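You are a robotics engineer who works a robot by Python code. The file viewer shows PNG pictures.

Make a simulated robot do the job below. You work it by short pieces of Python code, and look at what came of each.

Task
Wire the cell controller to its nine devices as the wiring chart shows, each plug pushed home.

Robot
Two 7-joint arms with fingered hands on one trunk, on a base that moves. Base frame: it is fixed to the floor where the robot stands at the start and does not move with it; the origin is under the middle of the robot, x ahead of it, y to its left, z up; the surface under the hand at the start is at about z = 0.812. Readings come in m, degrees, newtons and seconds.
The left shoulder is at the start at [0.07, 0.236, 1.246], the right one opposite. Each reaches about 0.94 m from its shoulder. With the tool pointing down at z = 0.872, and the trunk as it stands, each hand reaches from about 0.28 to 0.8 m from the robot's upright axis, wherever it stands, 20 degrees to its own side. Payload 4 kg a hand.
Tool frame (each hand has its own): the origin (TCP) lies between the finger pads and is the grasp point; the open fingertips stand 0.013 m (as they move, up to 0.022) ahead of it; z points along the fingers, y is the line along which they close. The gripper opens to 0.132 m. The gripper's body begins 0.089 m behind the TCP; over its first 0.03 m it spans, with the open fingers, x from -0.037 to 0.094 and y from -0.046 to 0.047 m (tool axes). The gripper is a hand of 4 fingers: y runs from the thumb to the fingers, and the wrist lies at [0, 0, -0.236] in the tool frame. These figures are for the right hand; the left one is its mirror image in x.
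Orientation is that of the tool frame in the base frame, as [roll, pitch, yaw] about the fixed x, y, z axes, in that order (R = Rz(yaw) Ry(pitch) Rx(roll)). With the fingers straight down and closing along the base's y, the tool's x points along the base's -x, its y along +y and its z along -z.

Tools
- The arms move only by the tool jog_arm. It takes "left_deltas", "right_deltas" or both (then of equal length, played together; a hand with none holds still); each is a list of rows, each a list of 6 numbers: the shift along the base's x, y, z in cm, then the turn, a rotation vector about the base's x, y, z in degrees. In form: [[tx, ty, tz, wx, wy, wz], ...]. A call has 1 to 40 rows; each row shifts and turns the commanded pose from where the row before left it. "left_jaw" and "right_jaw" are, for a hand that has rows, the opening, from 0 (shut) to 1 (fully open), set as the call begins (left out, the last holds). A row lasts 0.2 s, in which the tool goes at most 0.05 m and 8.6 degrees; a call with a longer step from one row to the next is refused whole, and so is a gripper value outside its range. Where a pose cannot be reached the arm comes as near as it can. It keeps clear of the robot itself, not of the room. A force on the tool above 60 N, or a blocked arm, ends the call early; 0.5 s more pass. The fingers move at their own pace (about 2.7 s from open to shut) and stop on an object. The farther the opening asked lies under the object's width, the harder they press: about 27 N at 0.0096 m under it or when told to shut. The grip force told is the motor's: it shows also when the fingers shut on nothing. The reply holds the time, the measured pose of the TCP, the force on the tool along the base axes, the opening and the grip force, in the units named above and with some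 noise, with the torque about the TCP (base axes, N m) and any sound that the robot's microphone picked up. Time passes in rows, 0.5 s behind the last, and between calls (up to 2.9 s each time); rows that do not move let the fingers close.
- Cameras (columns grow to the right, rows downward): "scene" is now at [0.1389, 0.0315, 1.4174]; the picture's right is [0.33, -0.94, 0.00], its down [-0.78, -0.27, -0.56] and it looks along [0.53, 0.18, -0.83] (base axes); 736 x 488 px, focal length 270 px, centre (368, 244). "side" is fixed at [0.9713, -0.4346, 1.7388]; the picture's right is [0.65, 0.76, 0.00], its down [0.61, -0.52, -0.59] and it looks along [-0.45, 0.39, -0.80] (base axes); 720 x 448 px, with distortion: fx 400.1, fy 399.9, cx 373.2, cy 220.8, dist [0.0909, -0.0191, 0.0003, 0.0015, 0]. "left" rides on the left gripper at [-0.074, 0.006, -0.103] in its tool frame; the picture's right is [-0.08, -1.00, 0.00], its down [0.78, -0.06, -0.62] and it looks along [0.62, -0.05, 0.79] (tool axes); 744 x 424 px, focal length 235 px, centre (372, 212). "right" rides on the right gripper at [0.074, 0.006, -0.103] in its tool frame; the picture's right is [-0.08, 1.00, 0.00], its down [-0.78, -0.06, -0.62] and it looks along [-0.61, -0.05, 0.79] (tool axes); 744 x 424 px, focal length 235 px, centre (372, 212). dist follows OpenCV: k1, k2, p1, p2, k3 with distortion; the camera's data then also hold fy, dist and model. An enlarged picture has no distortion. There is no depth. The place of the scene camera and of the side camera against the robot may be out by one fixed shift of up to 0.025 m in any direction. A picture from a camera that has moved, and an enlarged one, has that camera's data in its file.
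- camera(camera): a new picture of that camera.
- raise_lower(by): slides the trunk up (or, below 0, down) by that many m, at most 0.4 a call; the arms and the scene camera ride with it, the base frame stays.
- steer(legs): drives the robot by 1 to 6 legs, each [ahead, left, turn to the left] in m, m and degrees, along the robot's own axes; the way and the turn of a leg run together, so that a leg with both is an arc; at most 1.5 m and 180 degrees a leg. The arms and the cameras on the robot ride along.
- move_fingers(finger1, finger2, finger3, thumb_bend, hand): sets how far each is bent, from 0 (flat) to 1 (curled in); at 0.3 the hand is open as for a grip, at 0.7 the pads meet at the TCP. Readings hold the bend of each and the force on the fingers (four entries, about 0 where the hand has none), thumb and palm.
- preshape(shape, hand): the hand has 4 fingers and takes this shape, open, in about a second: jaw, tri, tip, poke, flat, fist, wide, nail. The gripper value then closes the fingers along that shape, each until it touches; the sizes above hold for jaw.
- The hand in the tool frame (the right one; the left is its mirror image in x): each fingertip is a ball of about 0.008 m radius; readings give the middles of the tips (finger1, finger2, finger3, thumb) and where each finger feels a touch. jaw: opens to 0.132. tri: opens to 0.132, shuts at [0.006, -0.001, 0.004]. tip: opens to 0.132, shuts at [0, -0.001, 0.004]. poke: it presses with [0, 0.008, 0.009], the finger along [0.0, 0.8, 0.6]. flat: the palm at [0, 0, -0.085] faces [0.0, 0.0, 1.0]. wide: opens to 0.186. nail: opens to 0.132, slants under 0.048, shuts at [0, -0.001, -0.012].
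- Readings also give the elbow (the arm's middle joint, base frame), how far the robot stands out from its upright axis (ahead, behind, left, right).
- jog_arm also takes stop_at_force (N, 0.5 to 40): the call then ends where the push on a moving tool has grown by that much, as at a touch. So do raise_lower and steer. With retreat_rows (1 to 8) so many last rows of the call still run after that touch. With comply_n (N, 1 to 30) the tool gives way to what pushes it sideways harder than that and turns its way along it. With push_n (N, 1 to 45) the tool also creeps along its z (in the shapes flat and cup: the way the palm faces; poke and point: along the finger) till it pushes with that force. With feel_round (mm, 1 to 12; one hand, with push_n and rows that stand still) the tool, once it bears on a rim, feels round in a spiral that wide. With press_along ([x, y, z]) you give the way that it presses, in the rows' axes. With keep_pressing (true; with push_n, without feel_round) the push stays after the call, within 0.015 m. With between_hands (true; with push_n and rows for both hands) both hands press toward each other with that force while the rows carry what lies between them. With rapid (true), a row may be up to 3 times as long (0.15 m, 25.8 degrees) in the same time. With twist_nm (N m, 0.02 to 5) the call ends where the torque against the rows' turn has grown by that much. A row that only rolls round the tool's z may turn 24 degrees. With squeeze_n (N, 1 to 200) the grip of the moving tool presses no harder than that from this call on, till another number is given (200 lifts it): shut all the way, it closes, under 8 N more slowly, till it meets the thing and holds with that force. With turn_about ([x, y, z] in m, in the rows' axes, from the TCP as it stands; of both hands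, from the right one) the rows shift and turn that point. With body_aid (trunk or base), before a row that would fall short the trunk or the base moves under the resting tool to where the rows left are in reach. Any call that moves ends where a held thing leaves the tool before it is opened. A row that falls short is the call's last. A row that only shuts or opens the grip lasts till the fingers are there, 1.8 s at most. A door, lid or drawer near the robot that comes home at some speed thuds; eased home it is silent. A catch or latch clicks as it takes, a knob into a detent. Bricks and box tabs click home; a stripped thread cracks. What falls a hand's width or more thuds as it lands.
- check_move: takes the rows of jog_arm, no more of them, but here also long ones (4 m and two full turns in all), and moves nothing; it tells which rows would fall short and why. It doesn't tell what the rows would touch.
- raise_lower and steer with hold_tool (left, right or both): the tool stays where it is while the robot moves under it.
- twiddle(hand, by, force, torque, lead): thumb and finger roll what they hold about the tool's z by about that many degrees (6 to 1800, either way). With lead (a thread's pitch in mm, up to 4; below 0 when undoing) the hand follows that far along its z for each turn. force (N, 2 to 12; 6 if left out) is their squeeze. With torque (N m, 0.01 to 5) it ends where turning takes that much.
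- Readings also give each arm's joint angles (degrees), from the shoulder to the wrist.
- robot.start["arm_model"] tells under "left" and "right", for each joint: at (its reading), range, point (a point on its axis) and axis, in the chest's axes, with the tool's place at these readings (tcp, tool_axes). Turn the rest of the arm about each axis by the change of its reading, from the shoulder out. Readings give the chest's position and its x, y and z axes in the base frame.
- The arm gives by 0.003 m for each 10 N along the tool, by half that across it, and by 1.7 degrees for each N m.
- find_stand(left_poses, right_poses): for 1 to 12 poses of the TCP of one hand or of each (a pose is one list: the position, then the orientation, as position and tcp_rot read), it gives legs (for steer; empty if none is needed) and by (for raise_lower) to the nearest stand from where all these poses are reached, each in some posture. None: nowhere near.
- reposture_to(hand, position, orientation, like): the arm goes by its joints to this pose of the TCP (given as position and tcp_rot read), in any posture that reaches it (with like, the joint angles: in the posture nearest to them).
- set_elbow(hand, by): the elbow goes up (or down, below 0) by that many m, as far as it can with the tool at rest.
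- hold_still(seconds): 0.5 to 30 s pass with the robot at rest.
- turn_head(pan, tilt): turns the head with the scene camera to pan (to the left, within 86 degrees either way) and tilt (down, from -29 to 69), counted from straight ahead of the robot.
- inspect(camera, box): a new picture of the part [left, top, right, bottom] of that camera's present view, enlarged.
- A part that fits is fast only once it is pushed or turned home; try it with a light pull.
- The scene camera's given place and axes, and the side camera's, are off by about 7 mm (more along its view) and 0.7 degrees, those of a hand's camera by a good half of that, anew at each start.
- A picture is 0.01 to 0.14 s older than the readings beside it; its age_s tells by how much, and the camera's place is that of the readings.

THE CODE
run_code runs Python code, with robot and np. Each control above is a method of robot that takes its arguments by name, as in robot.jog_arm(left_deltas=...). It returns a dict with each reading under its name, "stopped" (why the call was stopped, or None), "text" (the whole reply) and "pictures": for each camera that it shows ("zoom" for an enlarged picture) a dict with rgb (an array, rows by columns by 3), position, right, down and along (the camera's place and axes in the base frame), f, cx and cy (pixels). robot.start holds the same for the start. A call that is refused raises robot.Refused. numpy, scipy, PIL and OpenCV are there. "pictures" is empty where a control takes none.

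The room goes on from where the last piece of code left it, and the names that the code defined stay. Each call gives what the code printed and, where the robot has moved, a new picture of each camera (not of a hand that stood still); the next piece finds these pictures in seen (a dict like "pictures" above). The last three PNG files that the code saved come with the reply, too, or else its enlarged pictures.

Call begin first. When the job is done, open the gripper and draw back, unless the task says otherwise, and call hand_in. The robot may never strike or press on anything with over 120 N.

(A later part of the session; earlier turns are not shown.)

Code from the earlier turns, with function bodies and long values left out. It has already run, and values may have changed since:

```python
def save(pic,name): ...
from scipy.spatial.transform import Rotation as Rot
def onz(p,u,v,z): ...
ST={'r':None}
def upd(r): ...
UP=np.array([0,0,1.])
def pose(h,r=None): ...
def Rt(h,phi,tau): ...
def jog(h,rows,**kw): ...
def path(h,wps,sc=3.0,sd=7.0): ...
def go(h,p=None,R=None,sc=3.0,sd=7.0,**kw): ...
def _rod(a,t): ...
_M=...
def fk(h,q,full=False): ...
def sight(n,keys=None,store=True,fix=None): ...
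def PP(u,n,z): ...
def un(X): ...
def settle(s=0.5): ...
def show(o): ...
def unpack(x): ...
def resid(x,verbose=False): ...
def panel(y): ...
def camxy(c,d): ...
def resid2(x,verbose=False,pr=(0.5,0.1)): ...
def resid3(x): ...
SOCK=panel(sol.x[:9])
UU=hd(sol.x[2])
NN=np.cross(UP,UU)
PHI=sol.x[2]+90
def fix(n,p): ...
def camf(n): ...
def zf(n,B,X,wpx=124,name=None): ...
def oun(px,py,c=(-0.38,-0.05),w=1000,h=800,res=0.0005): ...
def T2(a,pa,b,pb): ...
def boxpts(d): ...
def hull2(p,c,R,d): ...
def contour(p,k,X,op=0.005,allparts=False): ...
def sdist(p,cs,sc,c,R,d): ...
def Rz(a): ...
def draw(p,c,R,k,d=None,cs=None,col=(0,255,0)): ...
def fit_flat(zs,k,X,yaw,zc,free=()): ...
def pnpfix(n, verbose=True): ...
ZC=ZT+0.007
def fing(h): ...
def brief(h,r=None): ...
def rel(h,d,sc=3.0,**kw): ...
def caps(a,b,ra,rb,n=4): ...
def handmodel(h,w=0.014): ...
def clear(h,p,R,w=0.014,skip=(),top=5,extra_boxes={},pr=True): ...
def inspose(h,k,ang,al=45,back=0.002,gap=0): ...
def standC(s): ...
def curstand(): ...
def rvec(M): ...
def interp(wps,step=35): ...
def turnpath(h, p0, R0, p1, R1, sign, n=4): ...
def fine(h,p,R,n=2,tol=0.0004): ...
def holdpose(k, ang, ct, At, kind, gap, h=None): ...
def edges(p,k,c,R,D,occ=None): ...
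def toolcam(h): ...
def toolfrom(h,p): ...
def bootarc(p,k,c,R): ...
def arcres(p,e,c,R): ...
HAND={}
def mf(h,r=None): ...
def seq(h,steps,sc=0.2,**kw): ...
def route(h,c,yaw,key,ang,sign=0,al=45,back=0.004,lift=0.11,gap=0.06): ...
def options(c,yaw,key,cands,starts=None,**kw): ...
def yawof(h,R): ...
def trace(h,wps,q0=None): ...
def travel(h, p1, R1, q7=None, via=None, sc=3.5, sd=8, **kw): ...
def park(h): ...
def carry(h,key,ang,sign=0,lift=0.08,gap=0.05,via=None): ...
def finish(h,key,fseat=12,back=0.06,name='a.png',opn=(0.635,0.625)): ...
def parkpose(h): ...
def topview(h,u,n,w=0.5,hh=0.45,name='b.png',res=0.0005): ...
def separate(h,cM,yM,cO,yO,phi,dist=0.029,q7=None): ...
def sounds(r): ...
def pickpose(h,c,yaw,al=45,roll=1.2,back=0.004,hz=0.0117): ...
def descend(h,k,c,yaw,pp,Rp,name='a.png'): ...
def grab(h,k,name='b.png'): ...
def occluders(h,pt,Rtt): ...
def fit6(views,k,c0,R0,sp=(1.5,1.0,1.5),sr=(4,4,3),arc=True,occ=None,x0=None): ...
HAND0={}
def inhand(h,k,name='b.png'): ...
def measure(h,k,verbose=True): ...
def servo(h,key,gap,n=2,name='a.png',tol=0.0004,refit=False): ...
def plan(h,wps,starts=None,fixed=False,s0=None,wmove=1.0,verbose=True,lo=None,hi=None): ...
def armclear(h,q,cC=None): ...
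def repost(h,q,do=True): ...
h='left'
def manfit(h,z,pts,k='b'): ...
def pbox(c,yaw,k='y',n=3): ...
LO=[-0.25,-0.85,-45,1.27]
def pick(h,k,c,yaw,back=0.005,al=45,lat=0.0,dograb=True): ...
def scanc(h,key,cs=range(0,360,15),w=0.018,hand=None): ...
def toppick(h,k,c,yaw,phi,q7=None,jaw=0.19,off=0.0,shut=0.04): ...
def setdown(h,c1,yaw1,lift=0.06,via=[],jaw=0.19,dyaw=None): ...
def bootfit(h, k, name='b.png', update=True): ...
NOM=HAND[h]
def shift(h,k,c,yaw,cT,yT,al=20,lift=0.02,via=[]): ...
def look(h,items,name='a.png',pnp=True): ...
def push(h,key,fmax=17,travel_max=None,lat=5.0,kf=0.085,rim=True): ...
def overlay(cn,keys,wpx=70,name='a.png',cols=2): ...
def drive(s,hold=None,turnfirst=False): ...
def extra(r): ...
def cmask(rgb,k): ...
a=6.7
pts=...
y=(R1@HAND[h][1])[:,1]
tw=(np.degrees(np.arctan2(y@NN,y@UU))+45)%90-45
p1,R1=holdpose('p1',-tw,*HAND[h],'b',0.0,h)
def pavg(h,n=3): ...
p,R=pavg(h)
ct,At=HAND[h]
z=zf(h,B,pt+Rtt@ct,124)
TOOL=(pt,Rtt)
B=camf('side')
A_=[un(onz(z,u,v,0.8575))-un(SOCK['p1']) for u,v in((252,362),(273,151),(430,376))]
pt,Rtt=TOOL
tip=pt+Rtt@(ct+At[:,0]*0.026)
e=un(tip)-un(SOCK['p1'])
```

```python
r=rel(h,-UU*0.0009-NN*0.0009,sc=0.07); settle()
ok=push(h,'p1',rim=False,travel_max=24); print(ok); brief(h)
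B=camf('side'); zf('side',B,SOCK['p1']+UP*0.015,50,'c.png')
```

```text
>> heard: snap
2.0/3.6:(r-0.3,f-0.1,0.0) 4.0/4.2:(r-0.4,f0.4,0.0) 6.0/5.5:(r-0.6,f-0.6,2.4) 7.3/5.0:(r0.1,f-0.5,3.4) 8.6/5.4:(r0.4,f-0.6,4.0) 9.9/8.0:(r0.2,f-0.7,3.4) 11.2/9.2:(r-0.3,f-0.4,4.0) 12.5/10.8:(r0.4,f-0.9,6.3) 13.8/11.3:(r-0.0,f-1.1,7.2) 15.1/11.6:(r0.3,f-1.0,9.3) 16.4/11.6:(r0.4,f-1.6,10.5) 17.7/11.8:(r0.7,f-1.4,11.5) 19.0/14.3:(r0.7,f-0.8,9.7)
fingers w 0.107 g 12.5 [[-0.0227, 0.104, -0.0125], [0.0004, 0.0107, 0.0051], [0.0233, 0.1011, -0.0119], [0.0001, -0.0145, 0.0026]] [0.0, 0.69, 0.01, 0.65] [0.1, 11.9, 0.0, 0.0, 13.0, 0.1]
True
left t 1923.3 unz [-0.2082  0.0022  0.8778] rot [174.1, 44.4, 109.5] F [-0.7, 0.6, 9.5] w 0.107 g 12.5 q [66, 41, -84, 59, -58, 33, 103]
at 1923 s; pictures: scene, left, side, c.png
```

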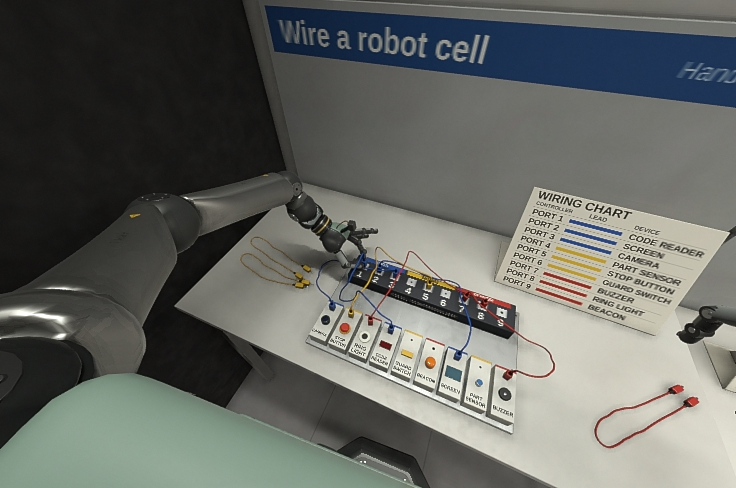

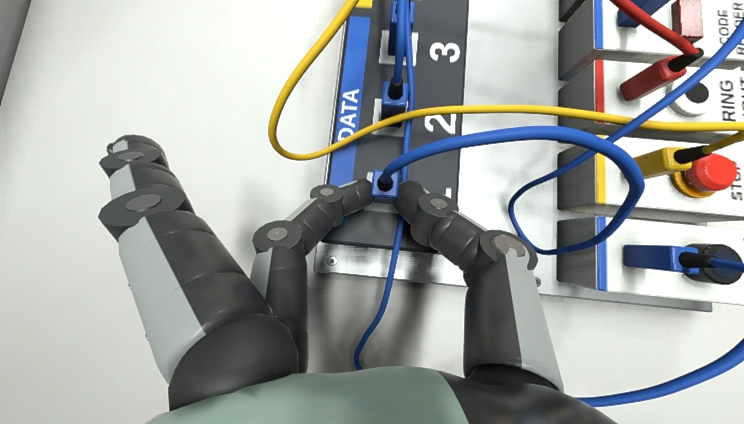

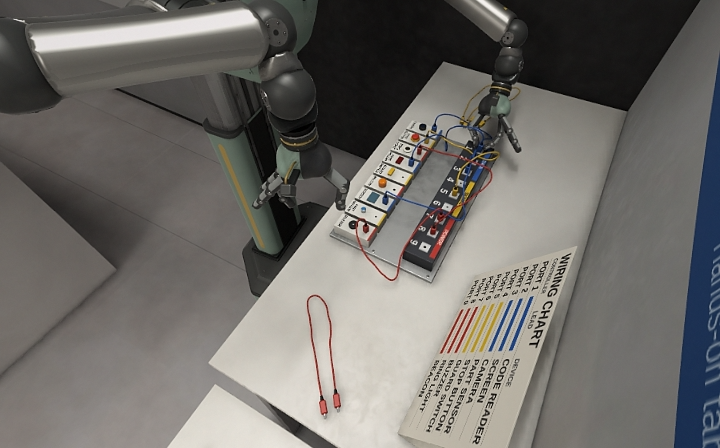

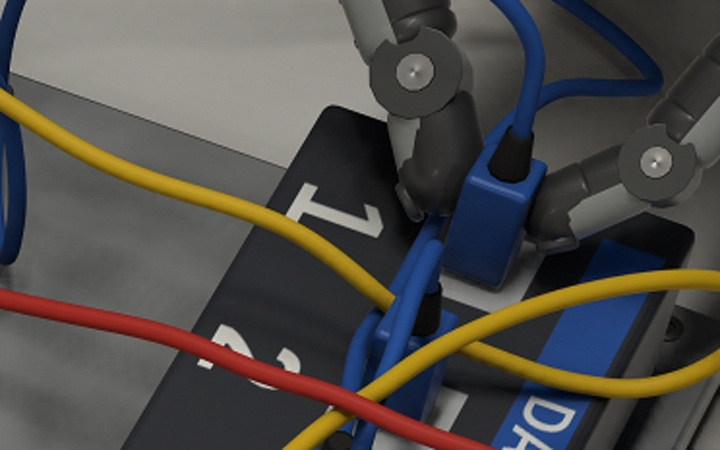

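```python
finish(h,'p1',opn=(0.645,0.615),back=0.04)
rel(h,UP*0.08-UU*0.03,stop_at_force=4); r=upd(robot.preshape(shape='tip',hand=h)); brief(h)
r=travel(h,PP(-0.38,-0.10,1.0),Rt(h,PHI-90+0,15)); settle(); brief(h)
topview(h,-0.42,-0.08,0.44,0.36,'b.png')
```

```text
Fz 9.8 11.4 13.3 | 10.0 6.3 3.6 2.6 0.7 -2.0 | -1.3
[0.0, 0.1, 0.1, 0.0, 0.0, 0.1]
left t 1940.8 unz [-0.2439 -0.0028  0.9565] rot [174.3, 44.2, 109.5] F [1.0, 0.0, 1.1] w 0.1163 g 0.1 q [71, 49, -81, 66, -66, 33, 104]
pnp left 1 shift(u,n,z) mm [-0.63  0.41 -0.59] rot [0.04 0.   0.01]
pnp scene 6 shift(u,n,z) mm [-2.73 -0.98  0.32] rot [0.05 0.02 0.01]
left t 1945.6 unz [-0.2739 -0.0033  1.036 ] rot [174.3, 44.2, 109.5] F [0.1, 0.5, -0.5] w 0.0535 g 0.1 q [82, 52, -86, 68, -72, 39, 105]
left t 1949.1 unz [-0.3798 -0.1004  1.001 ] rot [179.9, 14.9, 111.4] F [0.1, 0.0, -0.7] w 0.1319 g 0.0 q [99, 64, -108, 90, -75, 18, 112]
at 1949 s; pictures: scene, left, side, a.png, b.png
```

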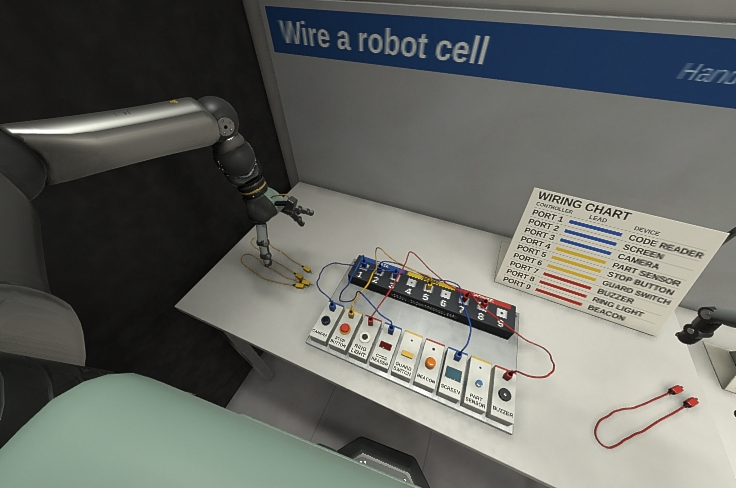

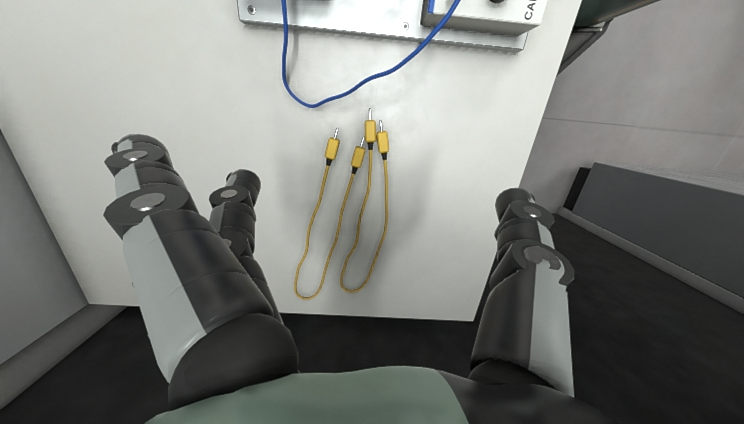

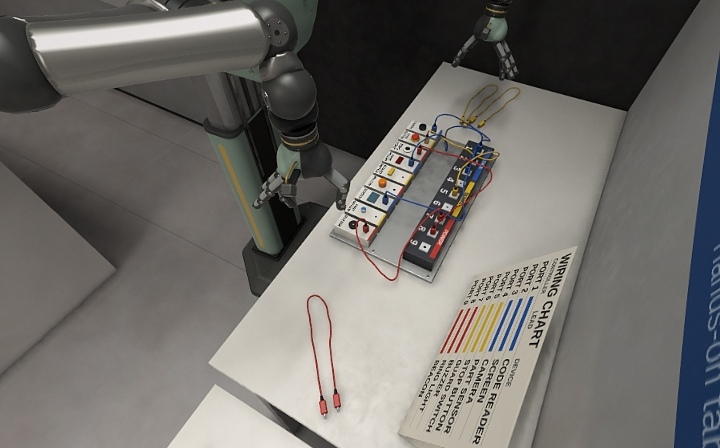

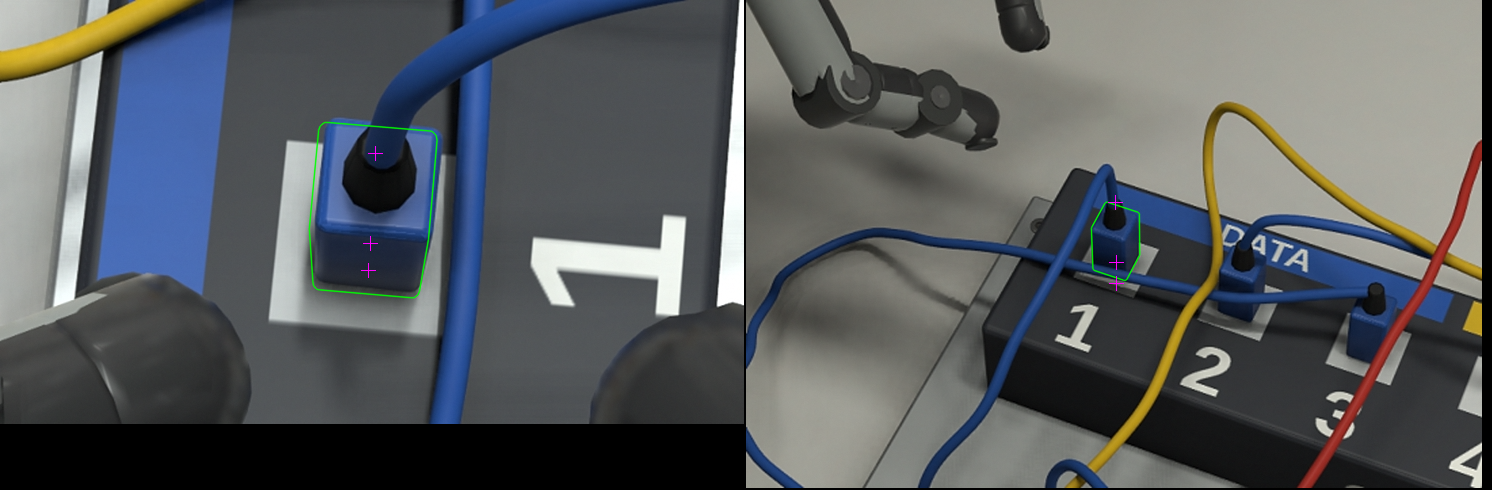

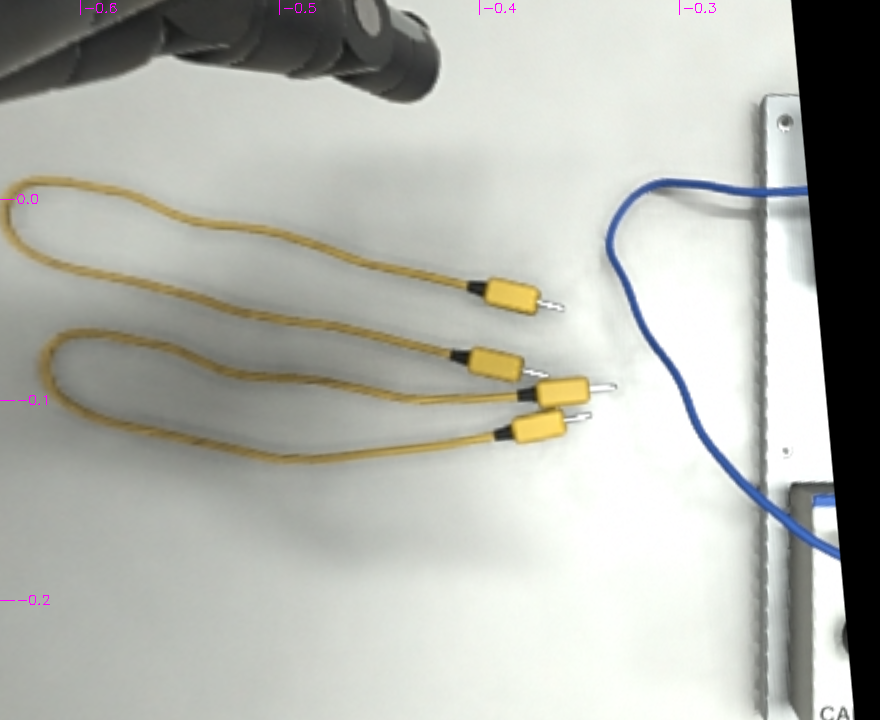

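```python
SB_=55
o=look(h,[('y',PP(-0.384,-0.049,ZC),PHI-90-12),('y',PP(-0.392,-0.083,ZC),PHI-90-12)],name='a.png')
YA=o; c,yaw=o[0]
pp,Rp=pickpose(h,c,yaw,back=0.005)
eb={}; [eb.update(pbox(*x)) for x in (o[1],(PP(-0.358,-0.096,ZC),PHI-90+3),(PP(-0.371,-0.113,ZC),PHI-90+10))]
for w_ in (0.020,0.023): clear(h,pp,Rp,w_,extra_boxes=eb,skip=('table',),top=5)
res=plan(h,[(pp+UP*0.12,Rp),(pp,Rp),(pp+UP*0.2,Rp)],wmove=0.3,lo=LO,starts=[[80,40,-100,70,-40,30,-30],[95,30,-109,55,-45,47,-37]])
for cst,s,Q,m in res:
    cC=standC(s); print([un(cC[0]+cC[1]@fk(h,Q[1],True)[2][i]).round(2) for i in (3,4)])
```

```text
y [-0.3833 -0.0485  0.8073] yaw -81.9 panel 346.8 err 0.13
y [-0.3915 -0.0824  0.8073] yaw -81.0 panel 347.6 err 0.07
clear: pl80_0/ftip -4.7, pl82_1/ftip -3.3, pl80_0/fing -0.6, pl83_2/ftip -0.0, pl82_1/fing 2.5
clear: pl80_0/ftip -5.9, pl82_1/ftip -4.6, pl83_2/ftip -0.8, pl80_0/fing -0.5, pl82_1/fing 2.7
left cost 0.4 stand [-0.07 -0.48 25.55  1.27] margin 23 q0 [95, 25, -122, 67, -58, 60, -80] qN [105, 27, -123, 73, -59, 65, -75]
[array([-0.52, -0.25,  1.2 ]), array([-0.53, -0.01,  1.06])]
at 1949 s; pictures: a.png
```

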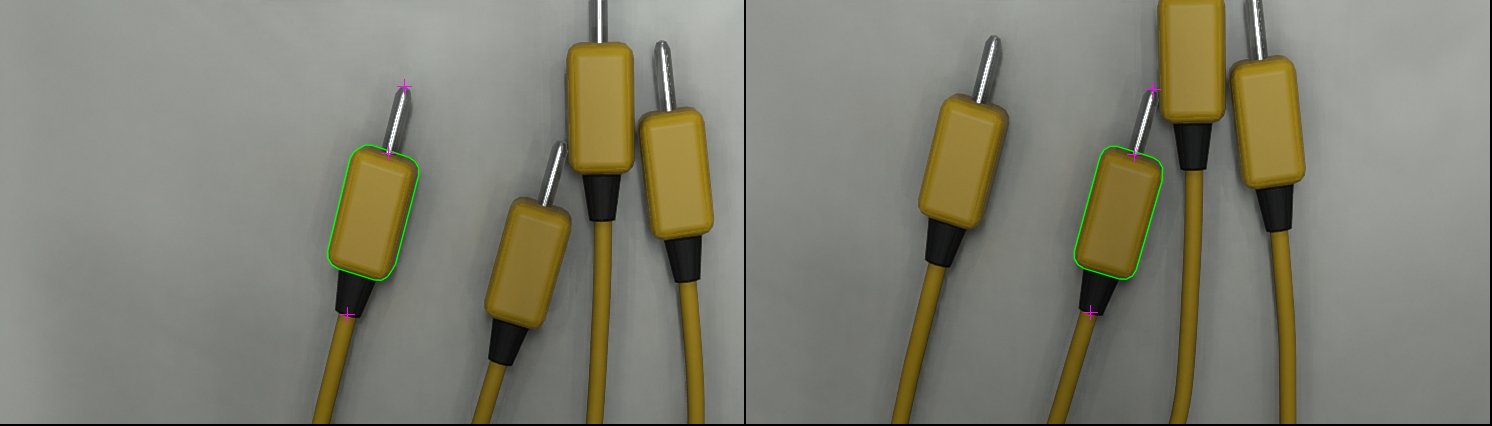

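```python
drive([0.02,-0.52,18,1.33],hold='left')
r=jog(h,[[0]*6]*10,jaw=0.16)
ok=toppick(h,'y',c,yaw,yaw,jaw=0.16,off=-0.0015); print(ok); brief(h)
if ok:
    cT=PP(-0.39,0.07,ZC); yT=PHI-90+25
    setdown(h,cT,yT,lift=0.03)
    (c,yaw),=look(h,[('y',cT,yT)],name='b.png',pnp=False)
    pp,Rp=pickpose(h,c,yaw,back=0.005); clear(h,pp,Rp,0.024,extra_boxes=eb,skip=('table',),top=4)
    res=plan(h,[(pp+UP*0.12,Rp),(pp,Rp),(pp+UP*0.2,Rp)],wmove=0.4,lo=LO,starts=[[80,40,-100,70,-40,30,-30]])
```

```text
stand [ 0.0198 -0.518  17.8823  1.3296]
clear: plate/outer 70.4, ctrl/cam 78.8, ctrl/outer 93.5
left t 1958.9 unz [-0.3821 -0.0464  0.9351] rot [-180.0, 0.0, 98.0] F [-0.7, 0.4, 0.4] w 0.0205 g 0.1 q [94, 36, -111, 86, -71, 4, 109]
y [-0.3855 -0.0484  0.8073] yaw -81.9 panel 346.7 err 0.06
   >> stopped in row 11 (left hand): the force on the tool changed by as much as was asked; the commanded pose now lies on the row's line, as far along as the tool got
touch z 0.8146 [0.1 0.2 0.4]
tip w 0.0113 g 17.0 [[-0.0233, 0.0785, 0.0034], [-0.0001, 0.0135, 0.0042], [0.0234, 0.0878, -0.0003], [0.0003, -0.013, 0.0019]] [0.27, 0.68, 0.15, 0.67] [0.1, 15.0, 0.0, 0.1, 15.0, 0.0]
True
left t 1971.3 unz [-0.3856 -0.0442  0.8146] rot [-180.0, 0.0, 98.5] F [0.4, 0.7, -0.3] w 0.0113 g 17.0 q [81, 30, -114, 72, -60, 0, 103]
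   >> stopped in row 10 (left hand): the force on the tool changed by as much as was asked; the commanded pose now lies on the row's line, as far along as the tool got
down z 0.8137 [ 0.2 -0.2  1.4]
left t 1983.1 unz [-0.3937  0.0709  0.9241] rot [179.8, -0.1, 136.6] F [0.6, 1.0, 0.7] w 0.026 g 0.0 q [89, 11, -119, 40, -69, 22, 130]
y [-0.391   0.074   0.8073] yaw -44.3 panel 24.4 err 0.05
clear: pl82_1/outer 34.6, pl80_0/outer 34.8, pl83_2/outer 35.5, pl96_0/outer 48.2
left cost 0.2 stand [-0.02 -0.48 18.84  1.27] margin 32 q0 [86, 44, -103, 69, -46, 40, -46] qN [94, 46, -102, 74, -52, 42, -43]
at 1983 s; pictures: scene, right, left, side, c.png, a.png, b.png
```

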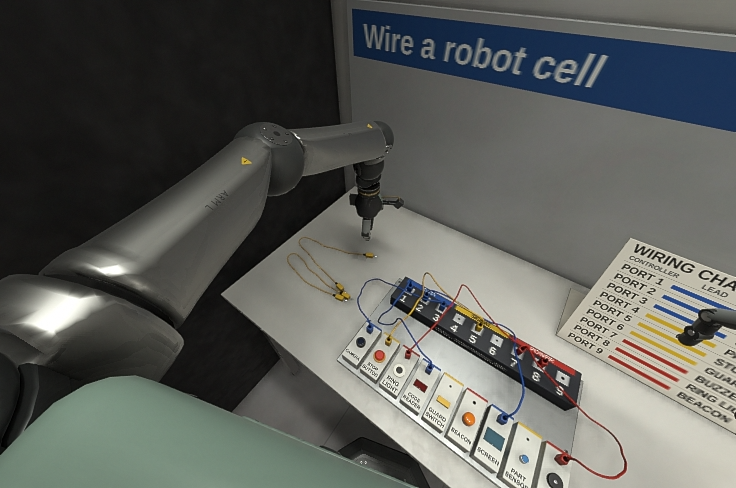

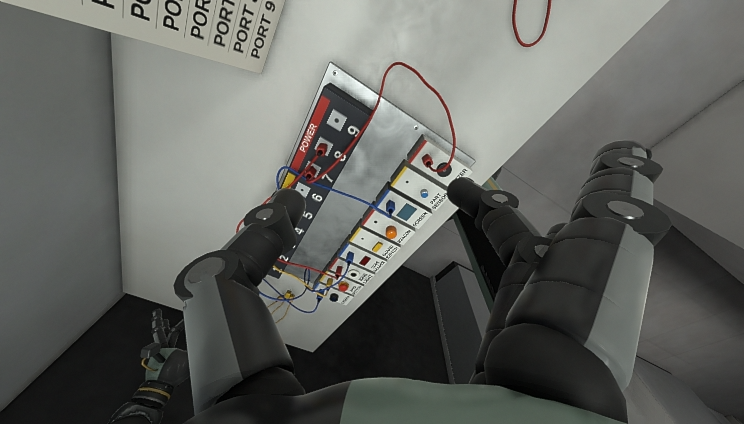

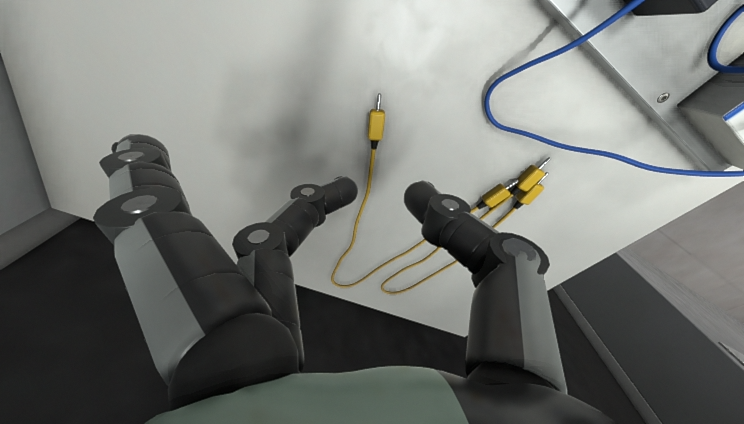

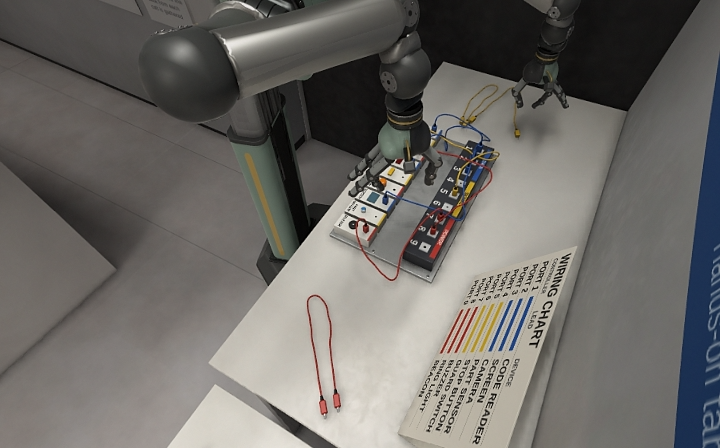

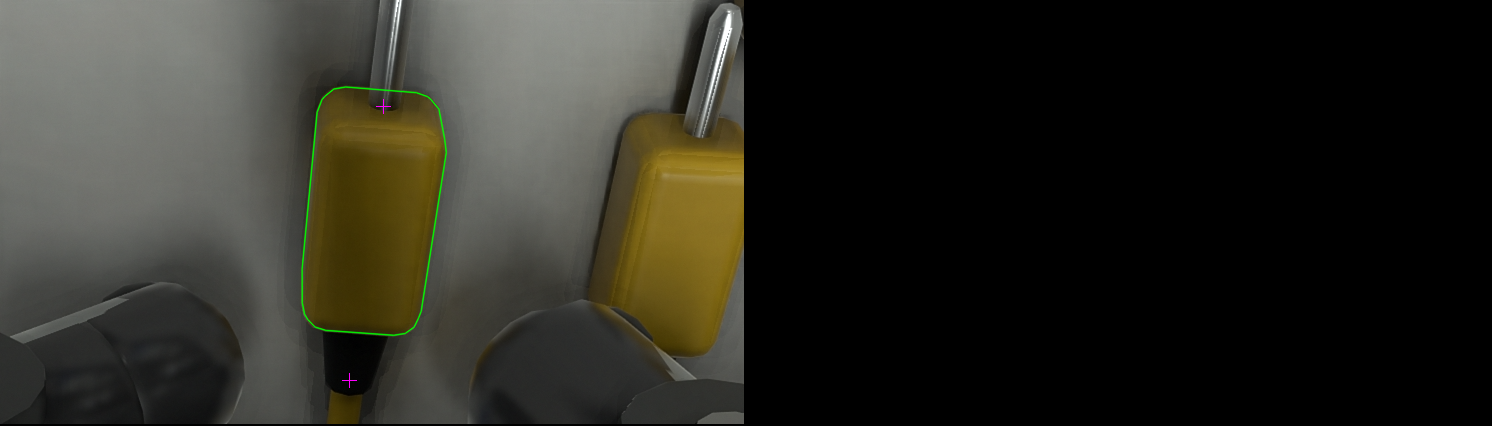

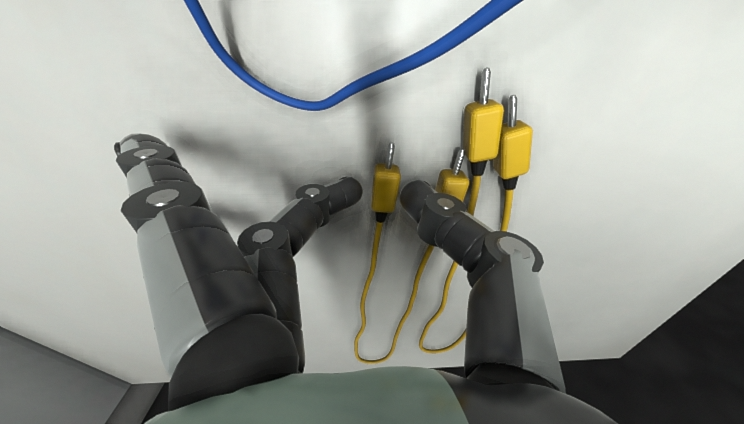

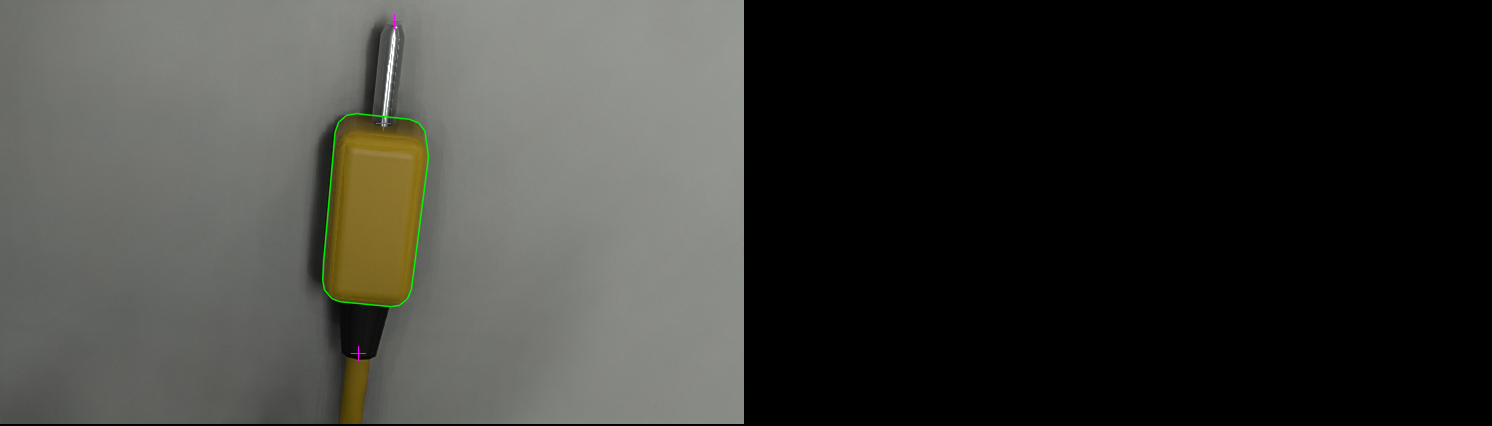

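```python
save(camf('scene'),'a.png'); save(camf('left'),'b.png'); save(camf('side'),'c.png')
brief('left'); print(un(c), yaw-PHI+90)
```

```text
left t 1983.1 unz [-0.3937  0.0709  0.9241] rot [179.8, -0.1, 136.6] F [0.6, 1.0, 0.7] w 0.026 g 0.0 q [89, 11, -119, 40, -69, 22, 130]
[-0.391   0.074   0.8073] 24.363553755301524
at 1983 s; pictures: a.png, b.png, c.png
```

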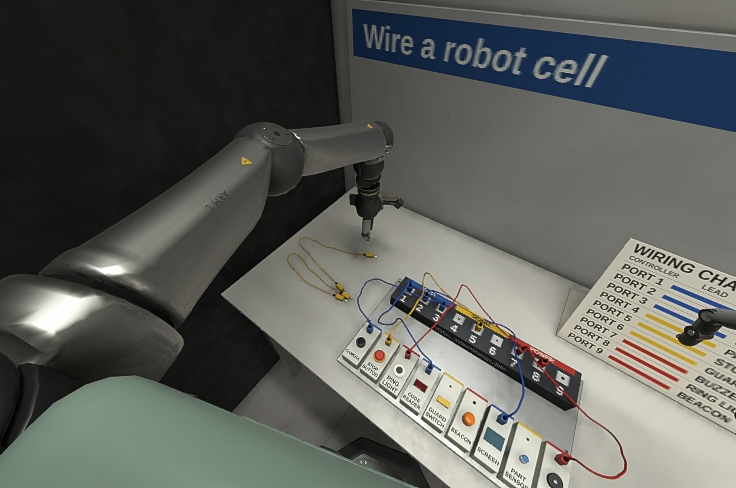

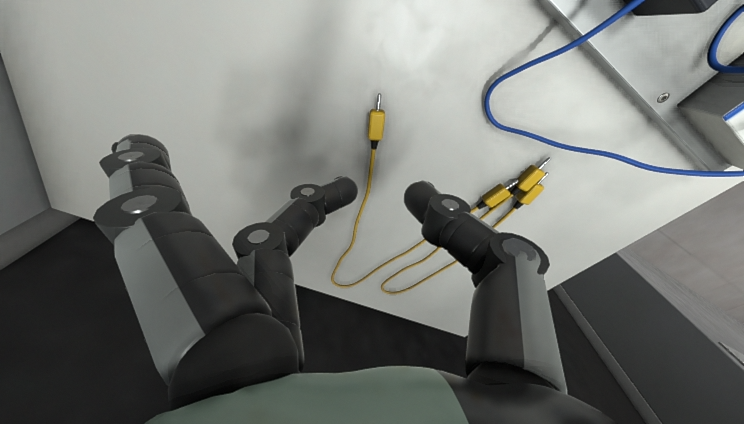

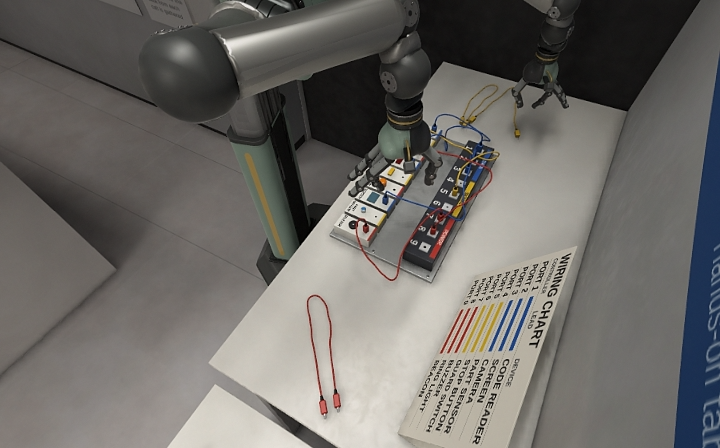

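```python
h='left'
r=rel(h,UP*0.1)
w=turnpath(h,*pose(h),pp+UP*0.2,Rp,1,4); 
for sg in (1,-1):
    tr=trace(h,turnpath(h,*pose(h),pp+UP*0.2,Rp,sg,4)); print(sg,max(t[1] for t in tr),min(t[2] for t in tr),tr[-1][0].round())
r=travel(h,pp+UP*0.2,Rp,q7=-46,jaw=0.18); brief(h); print(un(pp+UP*0.2))
```

```text
1 6.334726769305176e-16 8.668045261540541 [  94.   37. -120.   56.  -33.   55.  -39.]
-1 1.5357516025114482 0.0 [ 153.   89.  -22.    7.  -84.  -25. -139.]
left t 1990.2 unz [-0.3983  0.0715  1.015 ] rot [178.6, -44.5, -43.0] F [0.5, 0.1, 0.1] w 0.024 g 0.0 q [99, 37, -133, 61, -17, 55, -26]
[-0.3976  0.0696  1.0149]
at 1990 s; pictures: scene, left, side
```

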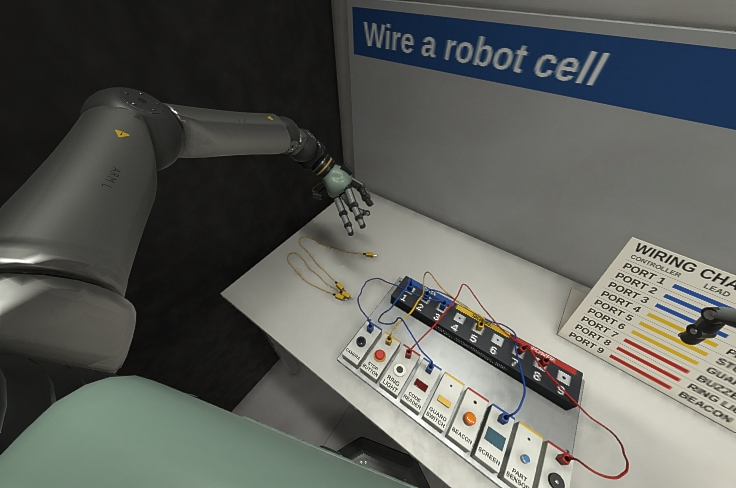

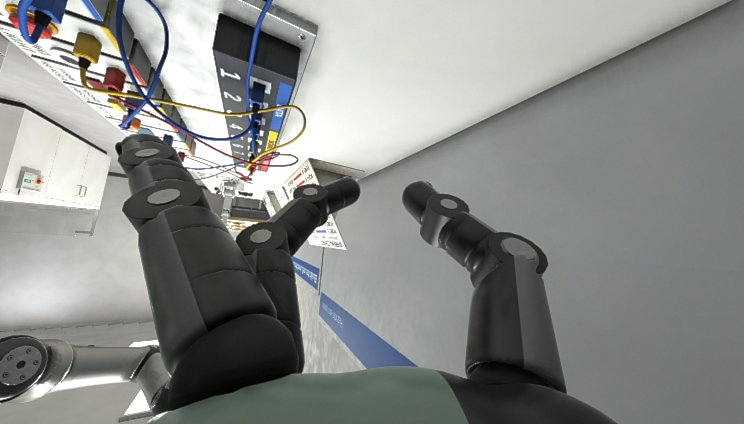

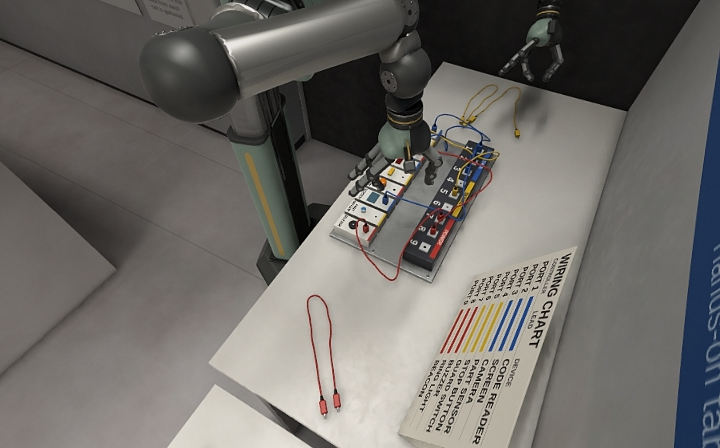

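```python
drive([-0.02,-0.48,19,1.27],hold='left'); brief(h)
clear(h,pp,Rp,0.024,skip=('table',))
r=go(h,pp+UP*0.1,Rp,sc=2); settle(); brief(h)
tr=trace(h,[(pp,Rp)]); print(tr[-1])
```

```text
stand [-0.0193 -0.4809 17.8581  1.2698]
left t 1993.5 unz [-0.3987  0.0714  1.0161] rot [178.6, -44.5, -43.0] F [0.9, -0.4, -0.8] w 0.024 g 0.1 q [111, 44, -132, 81, -23, 47, -24]
clear: wallL/wrist 53.8, plate/outer 85.2, ctrl/outer 104.0, plate/ftip 118.1, plate/fing 121.2
left t 1995.5 unz [-0.3966  0.0682  0.9121] rot [178.4, -45.0, -43.1] F [-0.6, 0.0, 0.7] w 0.024 g 0.0 q [94, 43, -125, 74, -23, 43, -32]
(array([  78.8407,   37.0487, -118.1008,   58.8929,  -22.9775,   44.719 ,  -40.3672]), np.float64(3.4023437184654954e-16), np.float64(28.89922602535877))
at 1996 s; pictures: scene, right, left, side
```

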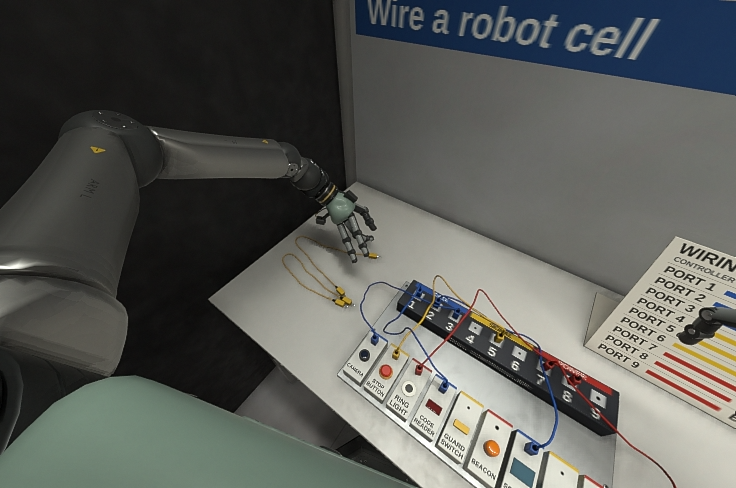

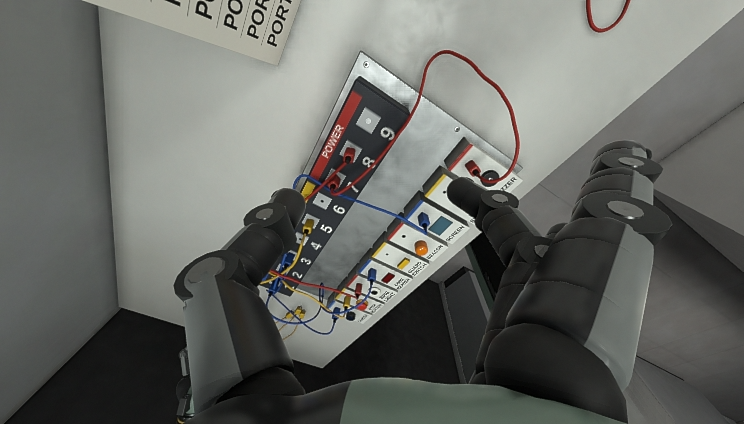

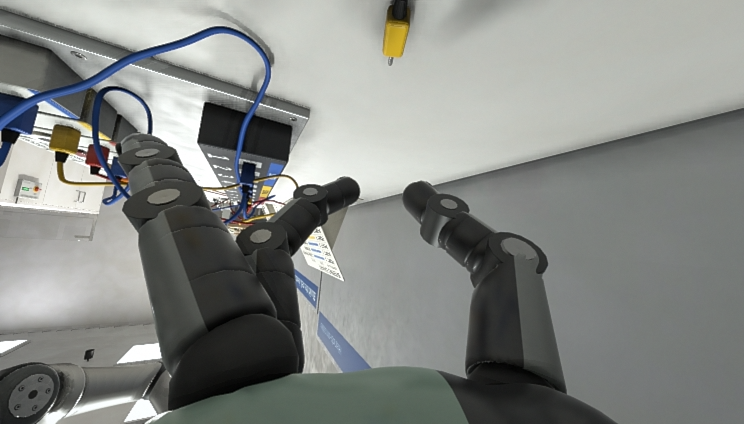

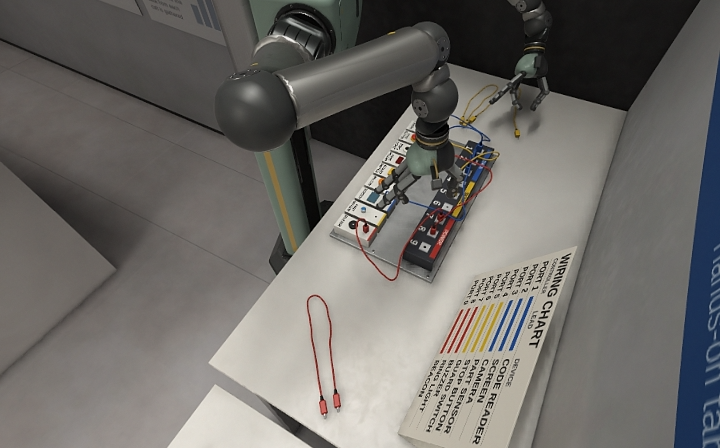

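```python
print(un(np.array(ST['r']['left_elbow'])))
ok=pick(h,'y',c,yaw)
```

```text
[-0.5561 -0.2983  1.2759]
y [-0.3912  0.0744  0.8073] yaw -43.5 panel 25.1 err 0.1
seen off [ 0.2 -0.  -0.4  0.2 -0.  -0. ] lateral fix -0.3 height 20.4
   >> stopped in row 13 (left hand): the force on the tool changed by as much as was asked; the commanded pose now lies on the row's line, as far along as the tool got
touch dz mm 0.9
F [ 0.4 -0.4  1.5] [0.0, 0.0, 0.1, 0.0, 1.1, 0.1] [None, None, None, [-0.0059, -0.025, 0.0139]]
ok True
tip w 0.0115 g 12.5 [[-0.0232, 0.0788, 0.003], [0.0005, 0.0113, 0.0046], [0.0231, 0.0782, 0.0039], [0.0004, -0.0147, 0.0029]] [0.26, 0.68, 0.27, 0.66] [0.0, 10.8, 0.0, 0.0, 10.8, 0.0]
tip w 0.0115 g 12.5 [[-0.0233, 0.078, 0.0028], [0.0005, 0.0113, 0.0046], [0.0231, 0.0782, 0.0039], [0.0004, -0.0147, 0.0029]] [0.26, 0.68, 0.27, 0.66] [0.0, 10.7, 0.0, 0.1, 10.8, 0.0]
fingers w 0.106 g 10.9 [[-0.0229, 0.103, -0.0132], [0.0005, 0.0113, 0.0046], [0.0228, 0.1029, -0.013], [0.0004, -0.0147, 0.0029]] [0.01, 0.68, 0.0, 0.66] [0.0, 10.7, 0.0, 0.1, 10.8, 0.0]
fit [-0.  -0.3  0.5  1.3 -0.3  1.6] pinch in plug axes [-4.9  0.2  4.2]
left t 2013.2 unz [-0.3983  0.0694  0.8433] rot [178.3, -44.9, -42.4] F [0.0, 0.9, -0.1] w 0.106 g 10.9 q [85, 40, -123, 66, -19, 43, -35]
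at 2013 s; pictures: scene, left, side, c.png, a.png, b.png
```

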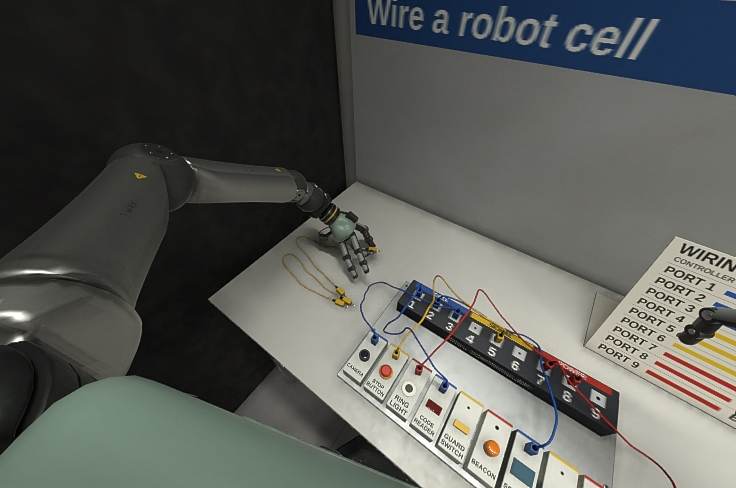

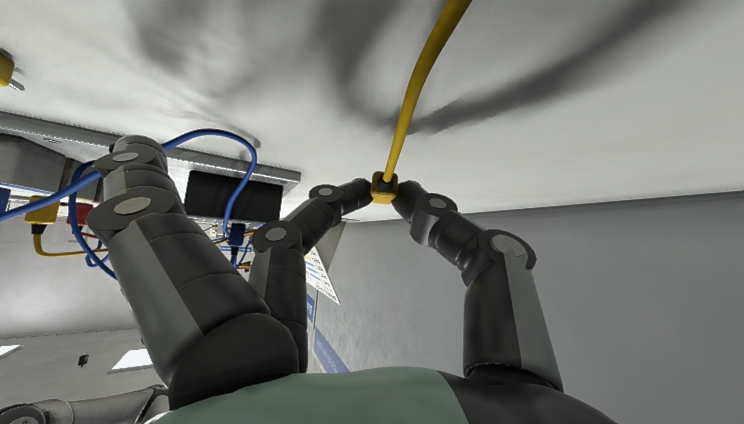

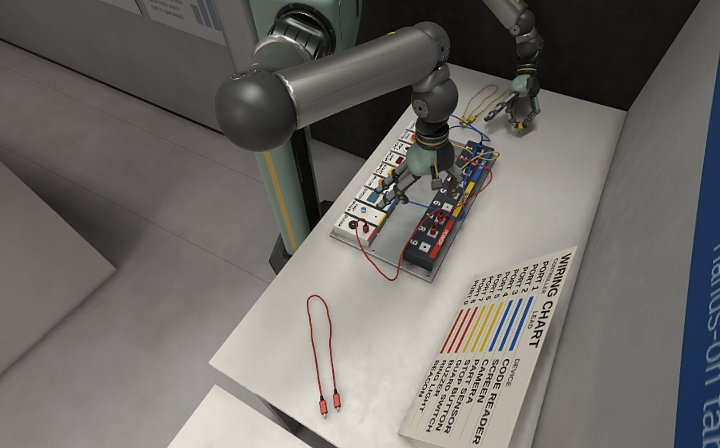

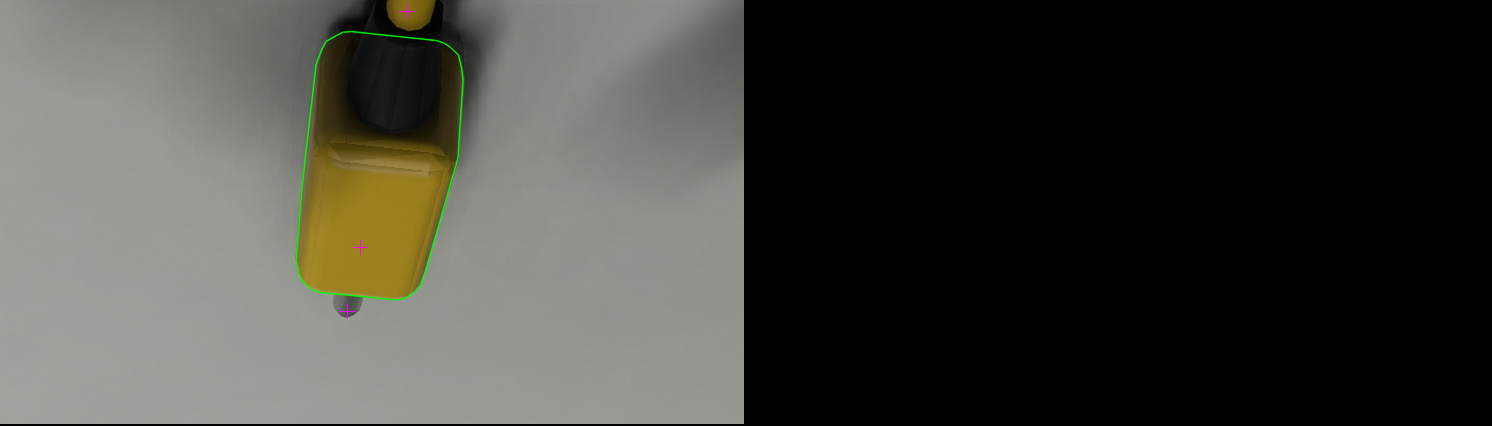

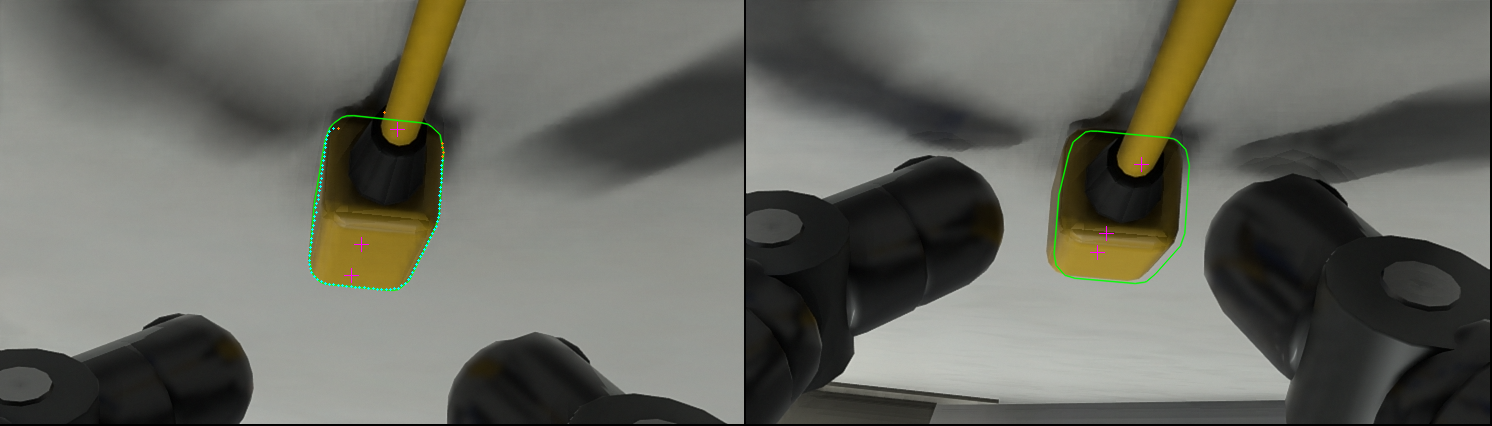

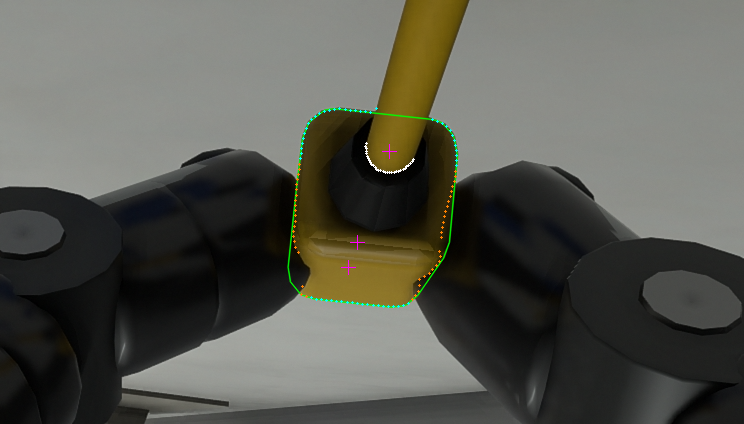

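```python
scanc(h,'p6',range(80,135,5)); scanc(h,'d5',range(75,150,10),hand=NOM)
p0,R0=pose(h)
W1=(PP(-0.42,0.04,1.05),R0); W2=(PP(-0.40,0.10,1.36),Rt(h,PHI-90+170,-10)); W3=(PP(-0.25,0.22,1.37),Rt(h,PHI-90+150,10)); W4=(PP(0.0,0.25,1.36),Rt(h,PHI-90+150,10))
q=ST['r']['left_joint angles']
res=plan(h,[W2,W3,W4],starts=[q],lo=LO)
res=plan(h,[W1,W2],starts=[q],lo=LO)
p6,R6=holdpose('p6',102,*HAND[h],'y',0.03,h)
res=plan(h,[(p6+UP*0.1,R6),(p6-UP*0.03,R6)],starts=[q,[80,30,-100,80,-50,10,60]],lo=LO)
print(curstand())
```

```text
p6 80:plug_p5/fing -3 | 85:plug_p5/fing -2 | 90:plug_p5/fing 1 | 95:plug_p5/fing 4 | 100:plug_p7/thumb 2 | 105:plug_p7/thumb -0 | 110:tail_p7/thumb -2 | 115:tail_p7/thumb -5 | 120:tail_p7/thumb -8 | 125:tail_p7/thumb -13 | 130:tail_p7/thumb -15
d5 75:plug_d3/outer -12 | 85:plug_d3/outer 3 | 95:tail_d3/outer -2 | 105:feat3/outer 2 | 115:feat6/thumb 11 | 125:feat5/ftip 11 | 135:feat5/ftip 10 | 145:feat5/ftip 9
left cost 730.6 stand [ 0.08 -0.48  9.22  1.45] margin 0 q0 [105, 29, -147, 19, 79, 115, 44] qN [121, -22, -147, 35, -66, 60, -71]
left cost 15.9 stand [-0.03 -0.48 20.41  1.38] margin 0 q0 [97, 45, -124, 78, -27, 43, -33] qN [114, 6, -147, 22, 67, 115, 46]
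left cost 0.2 stand [ 0.12 -0.56 18.22  1.37] margin 27 q0 [42, 7, -79, 101, 26, -88, 137] qN [35, 6, -85, 85, 28, -71, 141]
left cost 0.4 stand [ 0.22 -0.64 17.07  1.27] margin 26 q0 [108, 6, -118, 97, -58, -30, -98] qN [90, 6, -119, 88, -49, -43, -110]
[-0.0192 -0.481  17.8618  1.2713]
at 2013 s; pictures: none, as the robot has not moved
```

```python
print(_M['left']['rg'])
for (c2_,t2,c4,t4) in [(180,0,150,10),(170,10,130,30),(150,20,110,45),(190,-20,140,20)]:
    W2=(PP(-0.36,0.06,1.30),Rt(h,PHI-90+c2_,t2)); W3=(PP(-0.22,0.20,1.36),Rt(h,PHI-90+(c2_+c4)/2,(t2+t4)/2)); W4=(PP(0.0,0.24,1.35),Rt(h,PHI-90+c4,t4))
    print(c2_,t2,c4,t4); res=plan(h,[W2,W3,W4],starts=[q,[100,30,-100,70,-50,10,-60],[110,10,-100,60,-60,30,-60]],lo=LO)
```

```text
[[ -66.  170.]
 [ -23.  147.]
 [-147.  147.]
 [   2.  144.]
 [ -84.   84.]
 [-115.  115.]
 [-172.  172.]]
180 0 150 10
left cost 422.8 stand [ 0.14 -0.48  6.02  1.45] margin 0 q0 [131, 39, -142, 70, -80, 37, -76] qN [119, -15, -147, 35, -74, 57, -81]
170 10 130 30
left cost 884.2 stand [ 0.14 -0.48 15.02  1.38] margin 0 q0 [132, 19, -144, 60, -80, 42, -88] qN [129, -23, -140, 40, -68, 41, -93]
150 20 110 45
left cost 2.6 stand [ 0.25 -0.48 21.47  1.45] margin 12 q0 [120, 25, -132, 57, -72, 20, -111] qN [120, -1, -117, 68, -59, -4, -109]
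190 -20 140 20
left cost 218.3 stand [ 0.08 -0.48  5.86  1.45] margin 0 q0 [131, 47, -137, 75, -73, 47, -61] qN [120, -23, -147, 34, -73, 51, -83]
at 2013 s; pictures: none, as the robot has not moved
```

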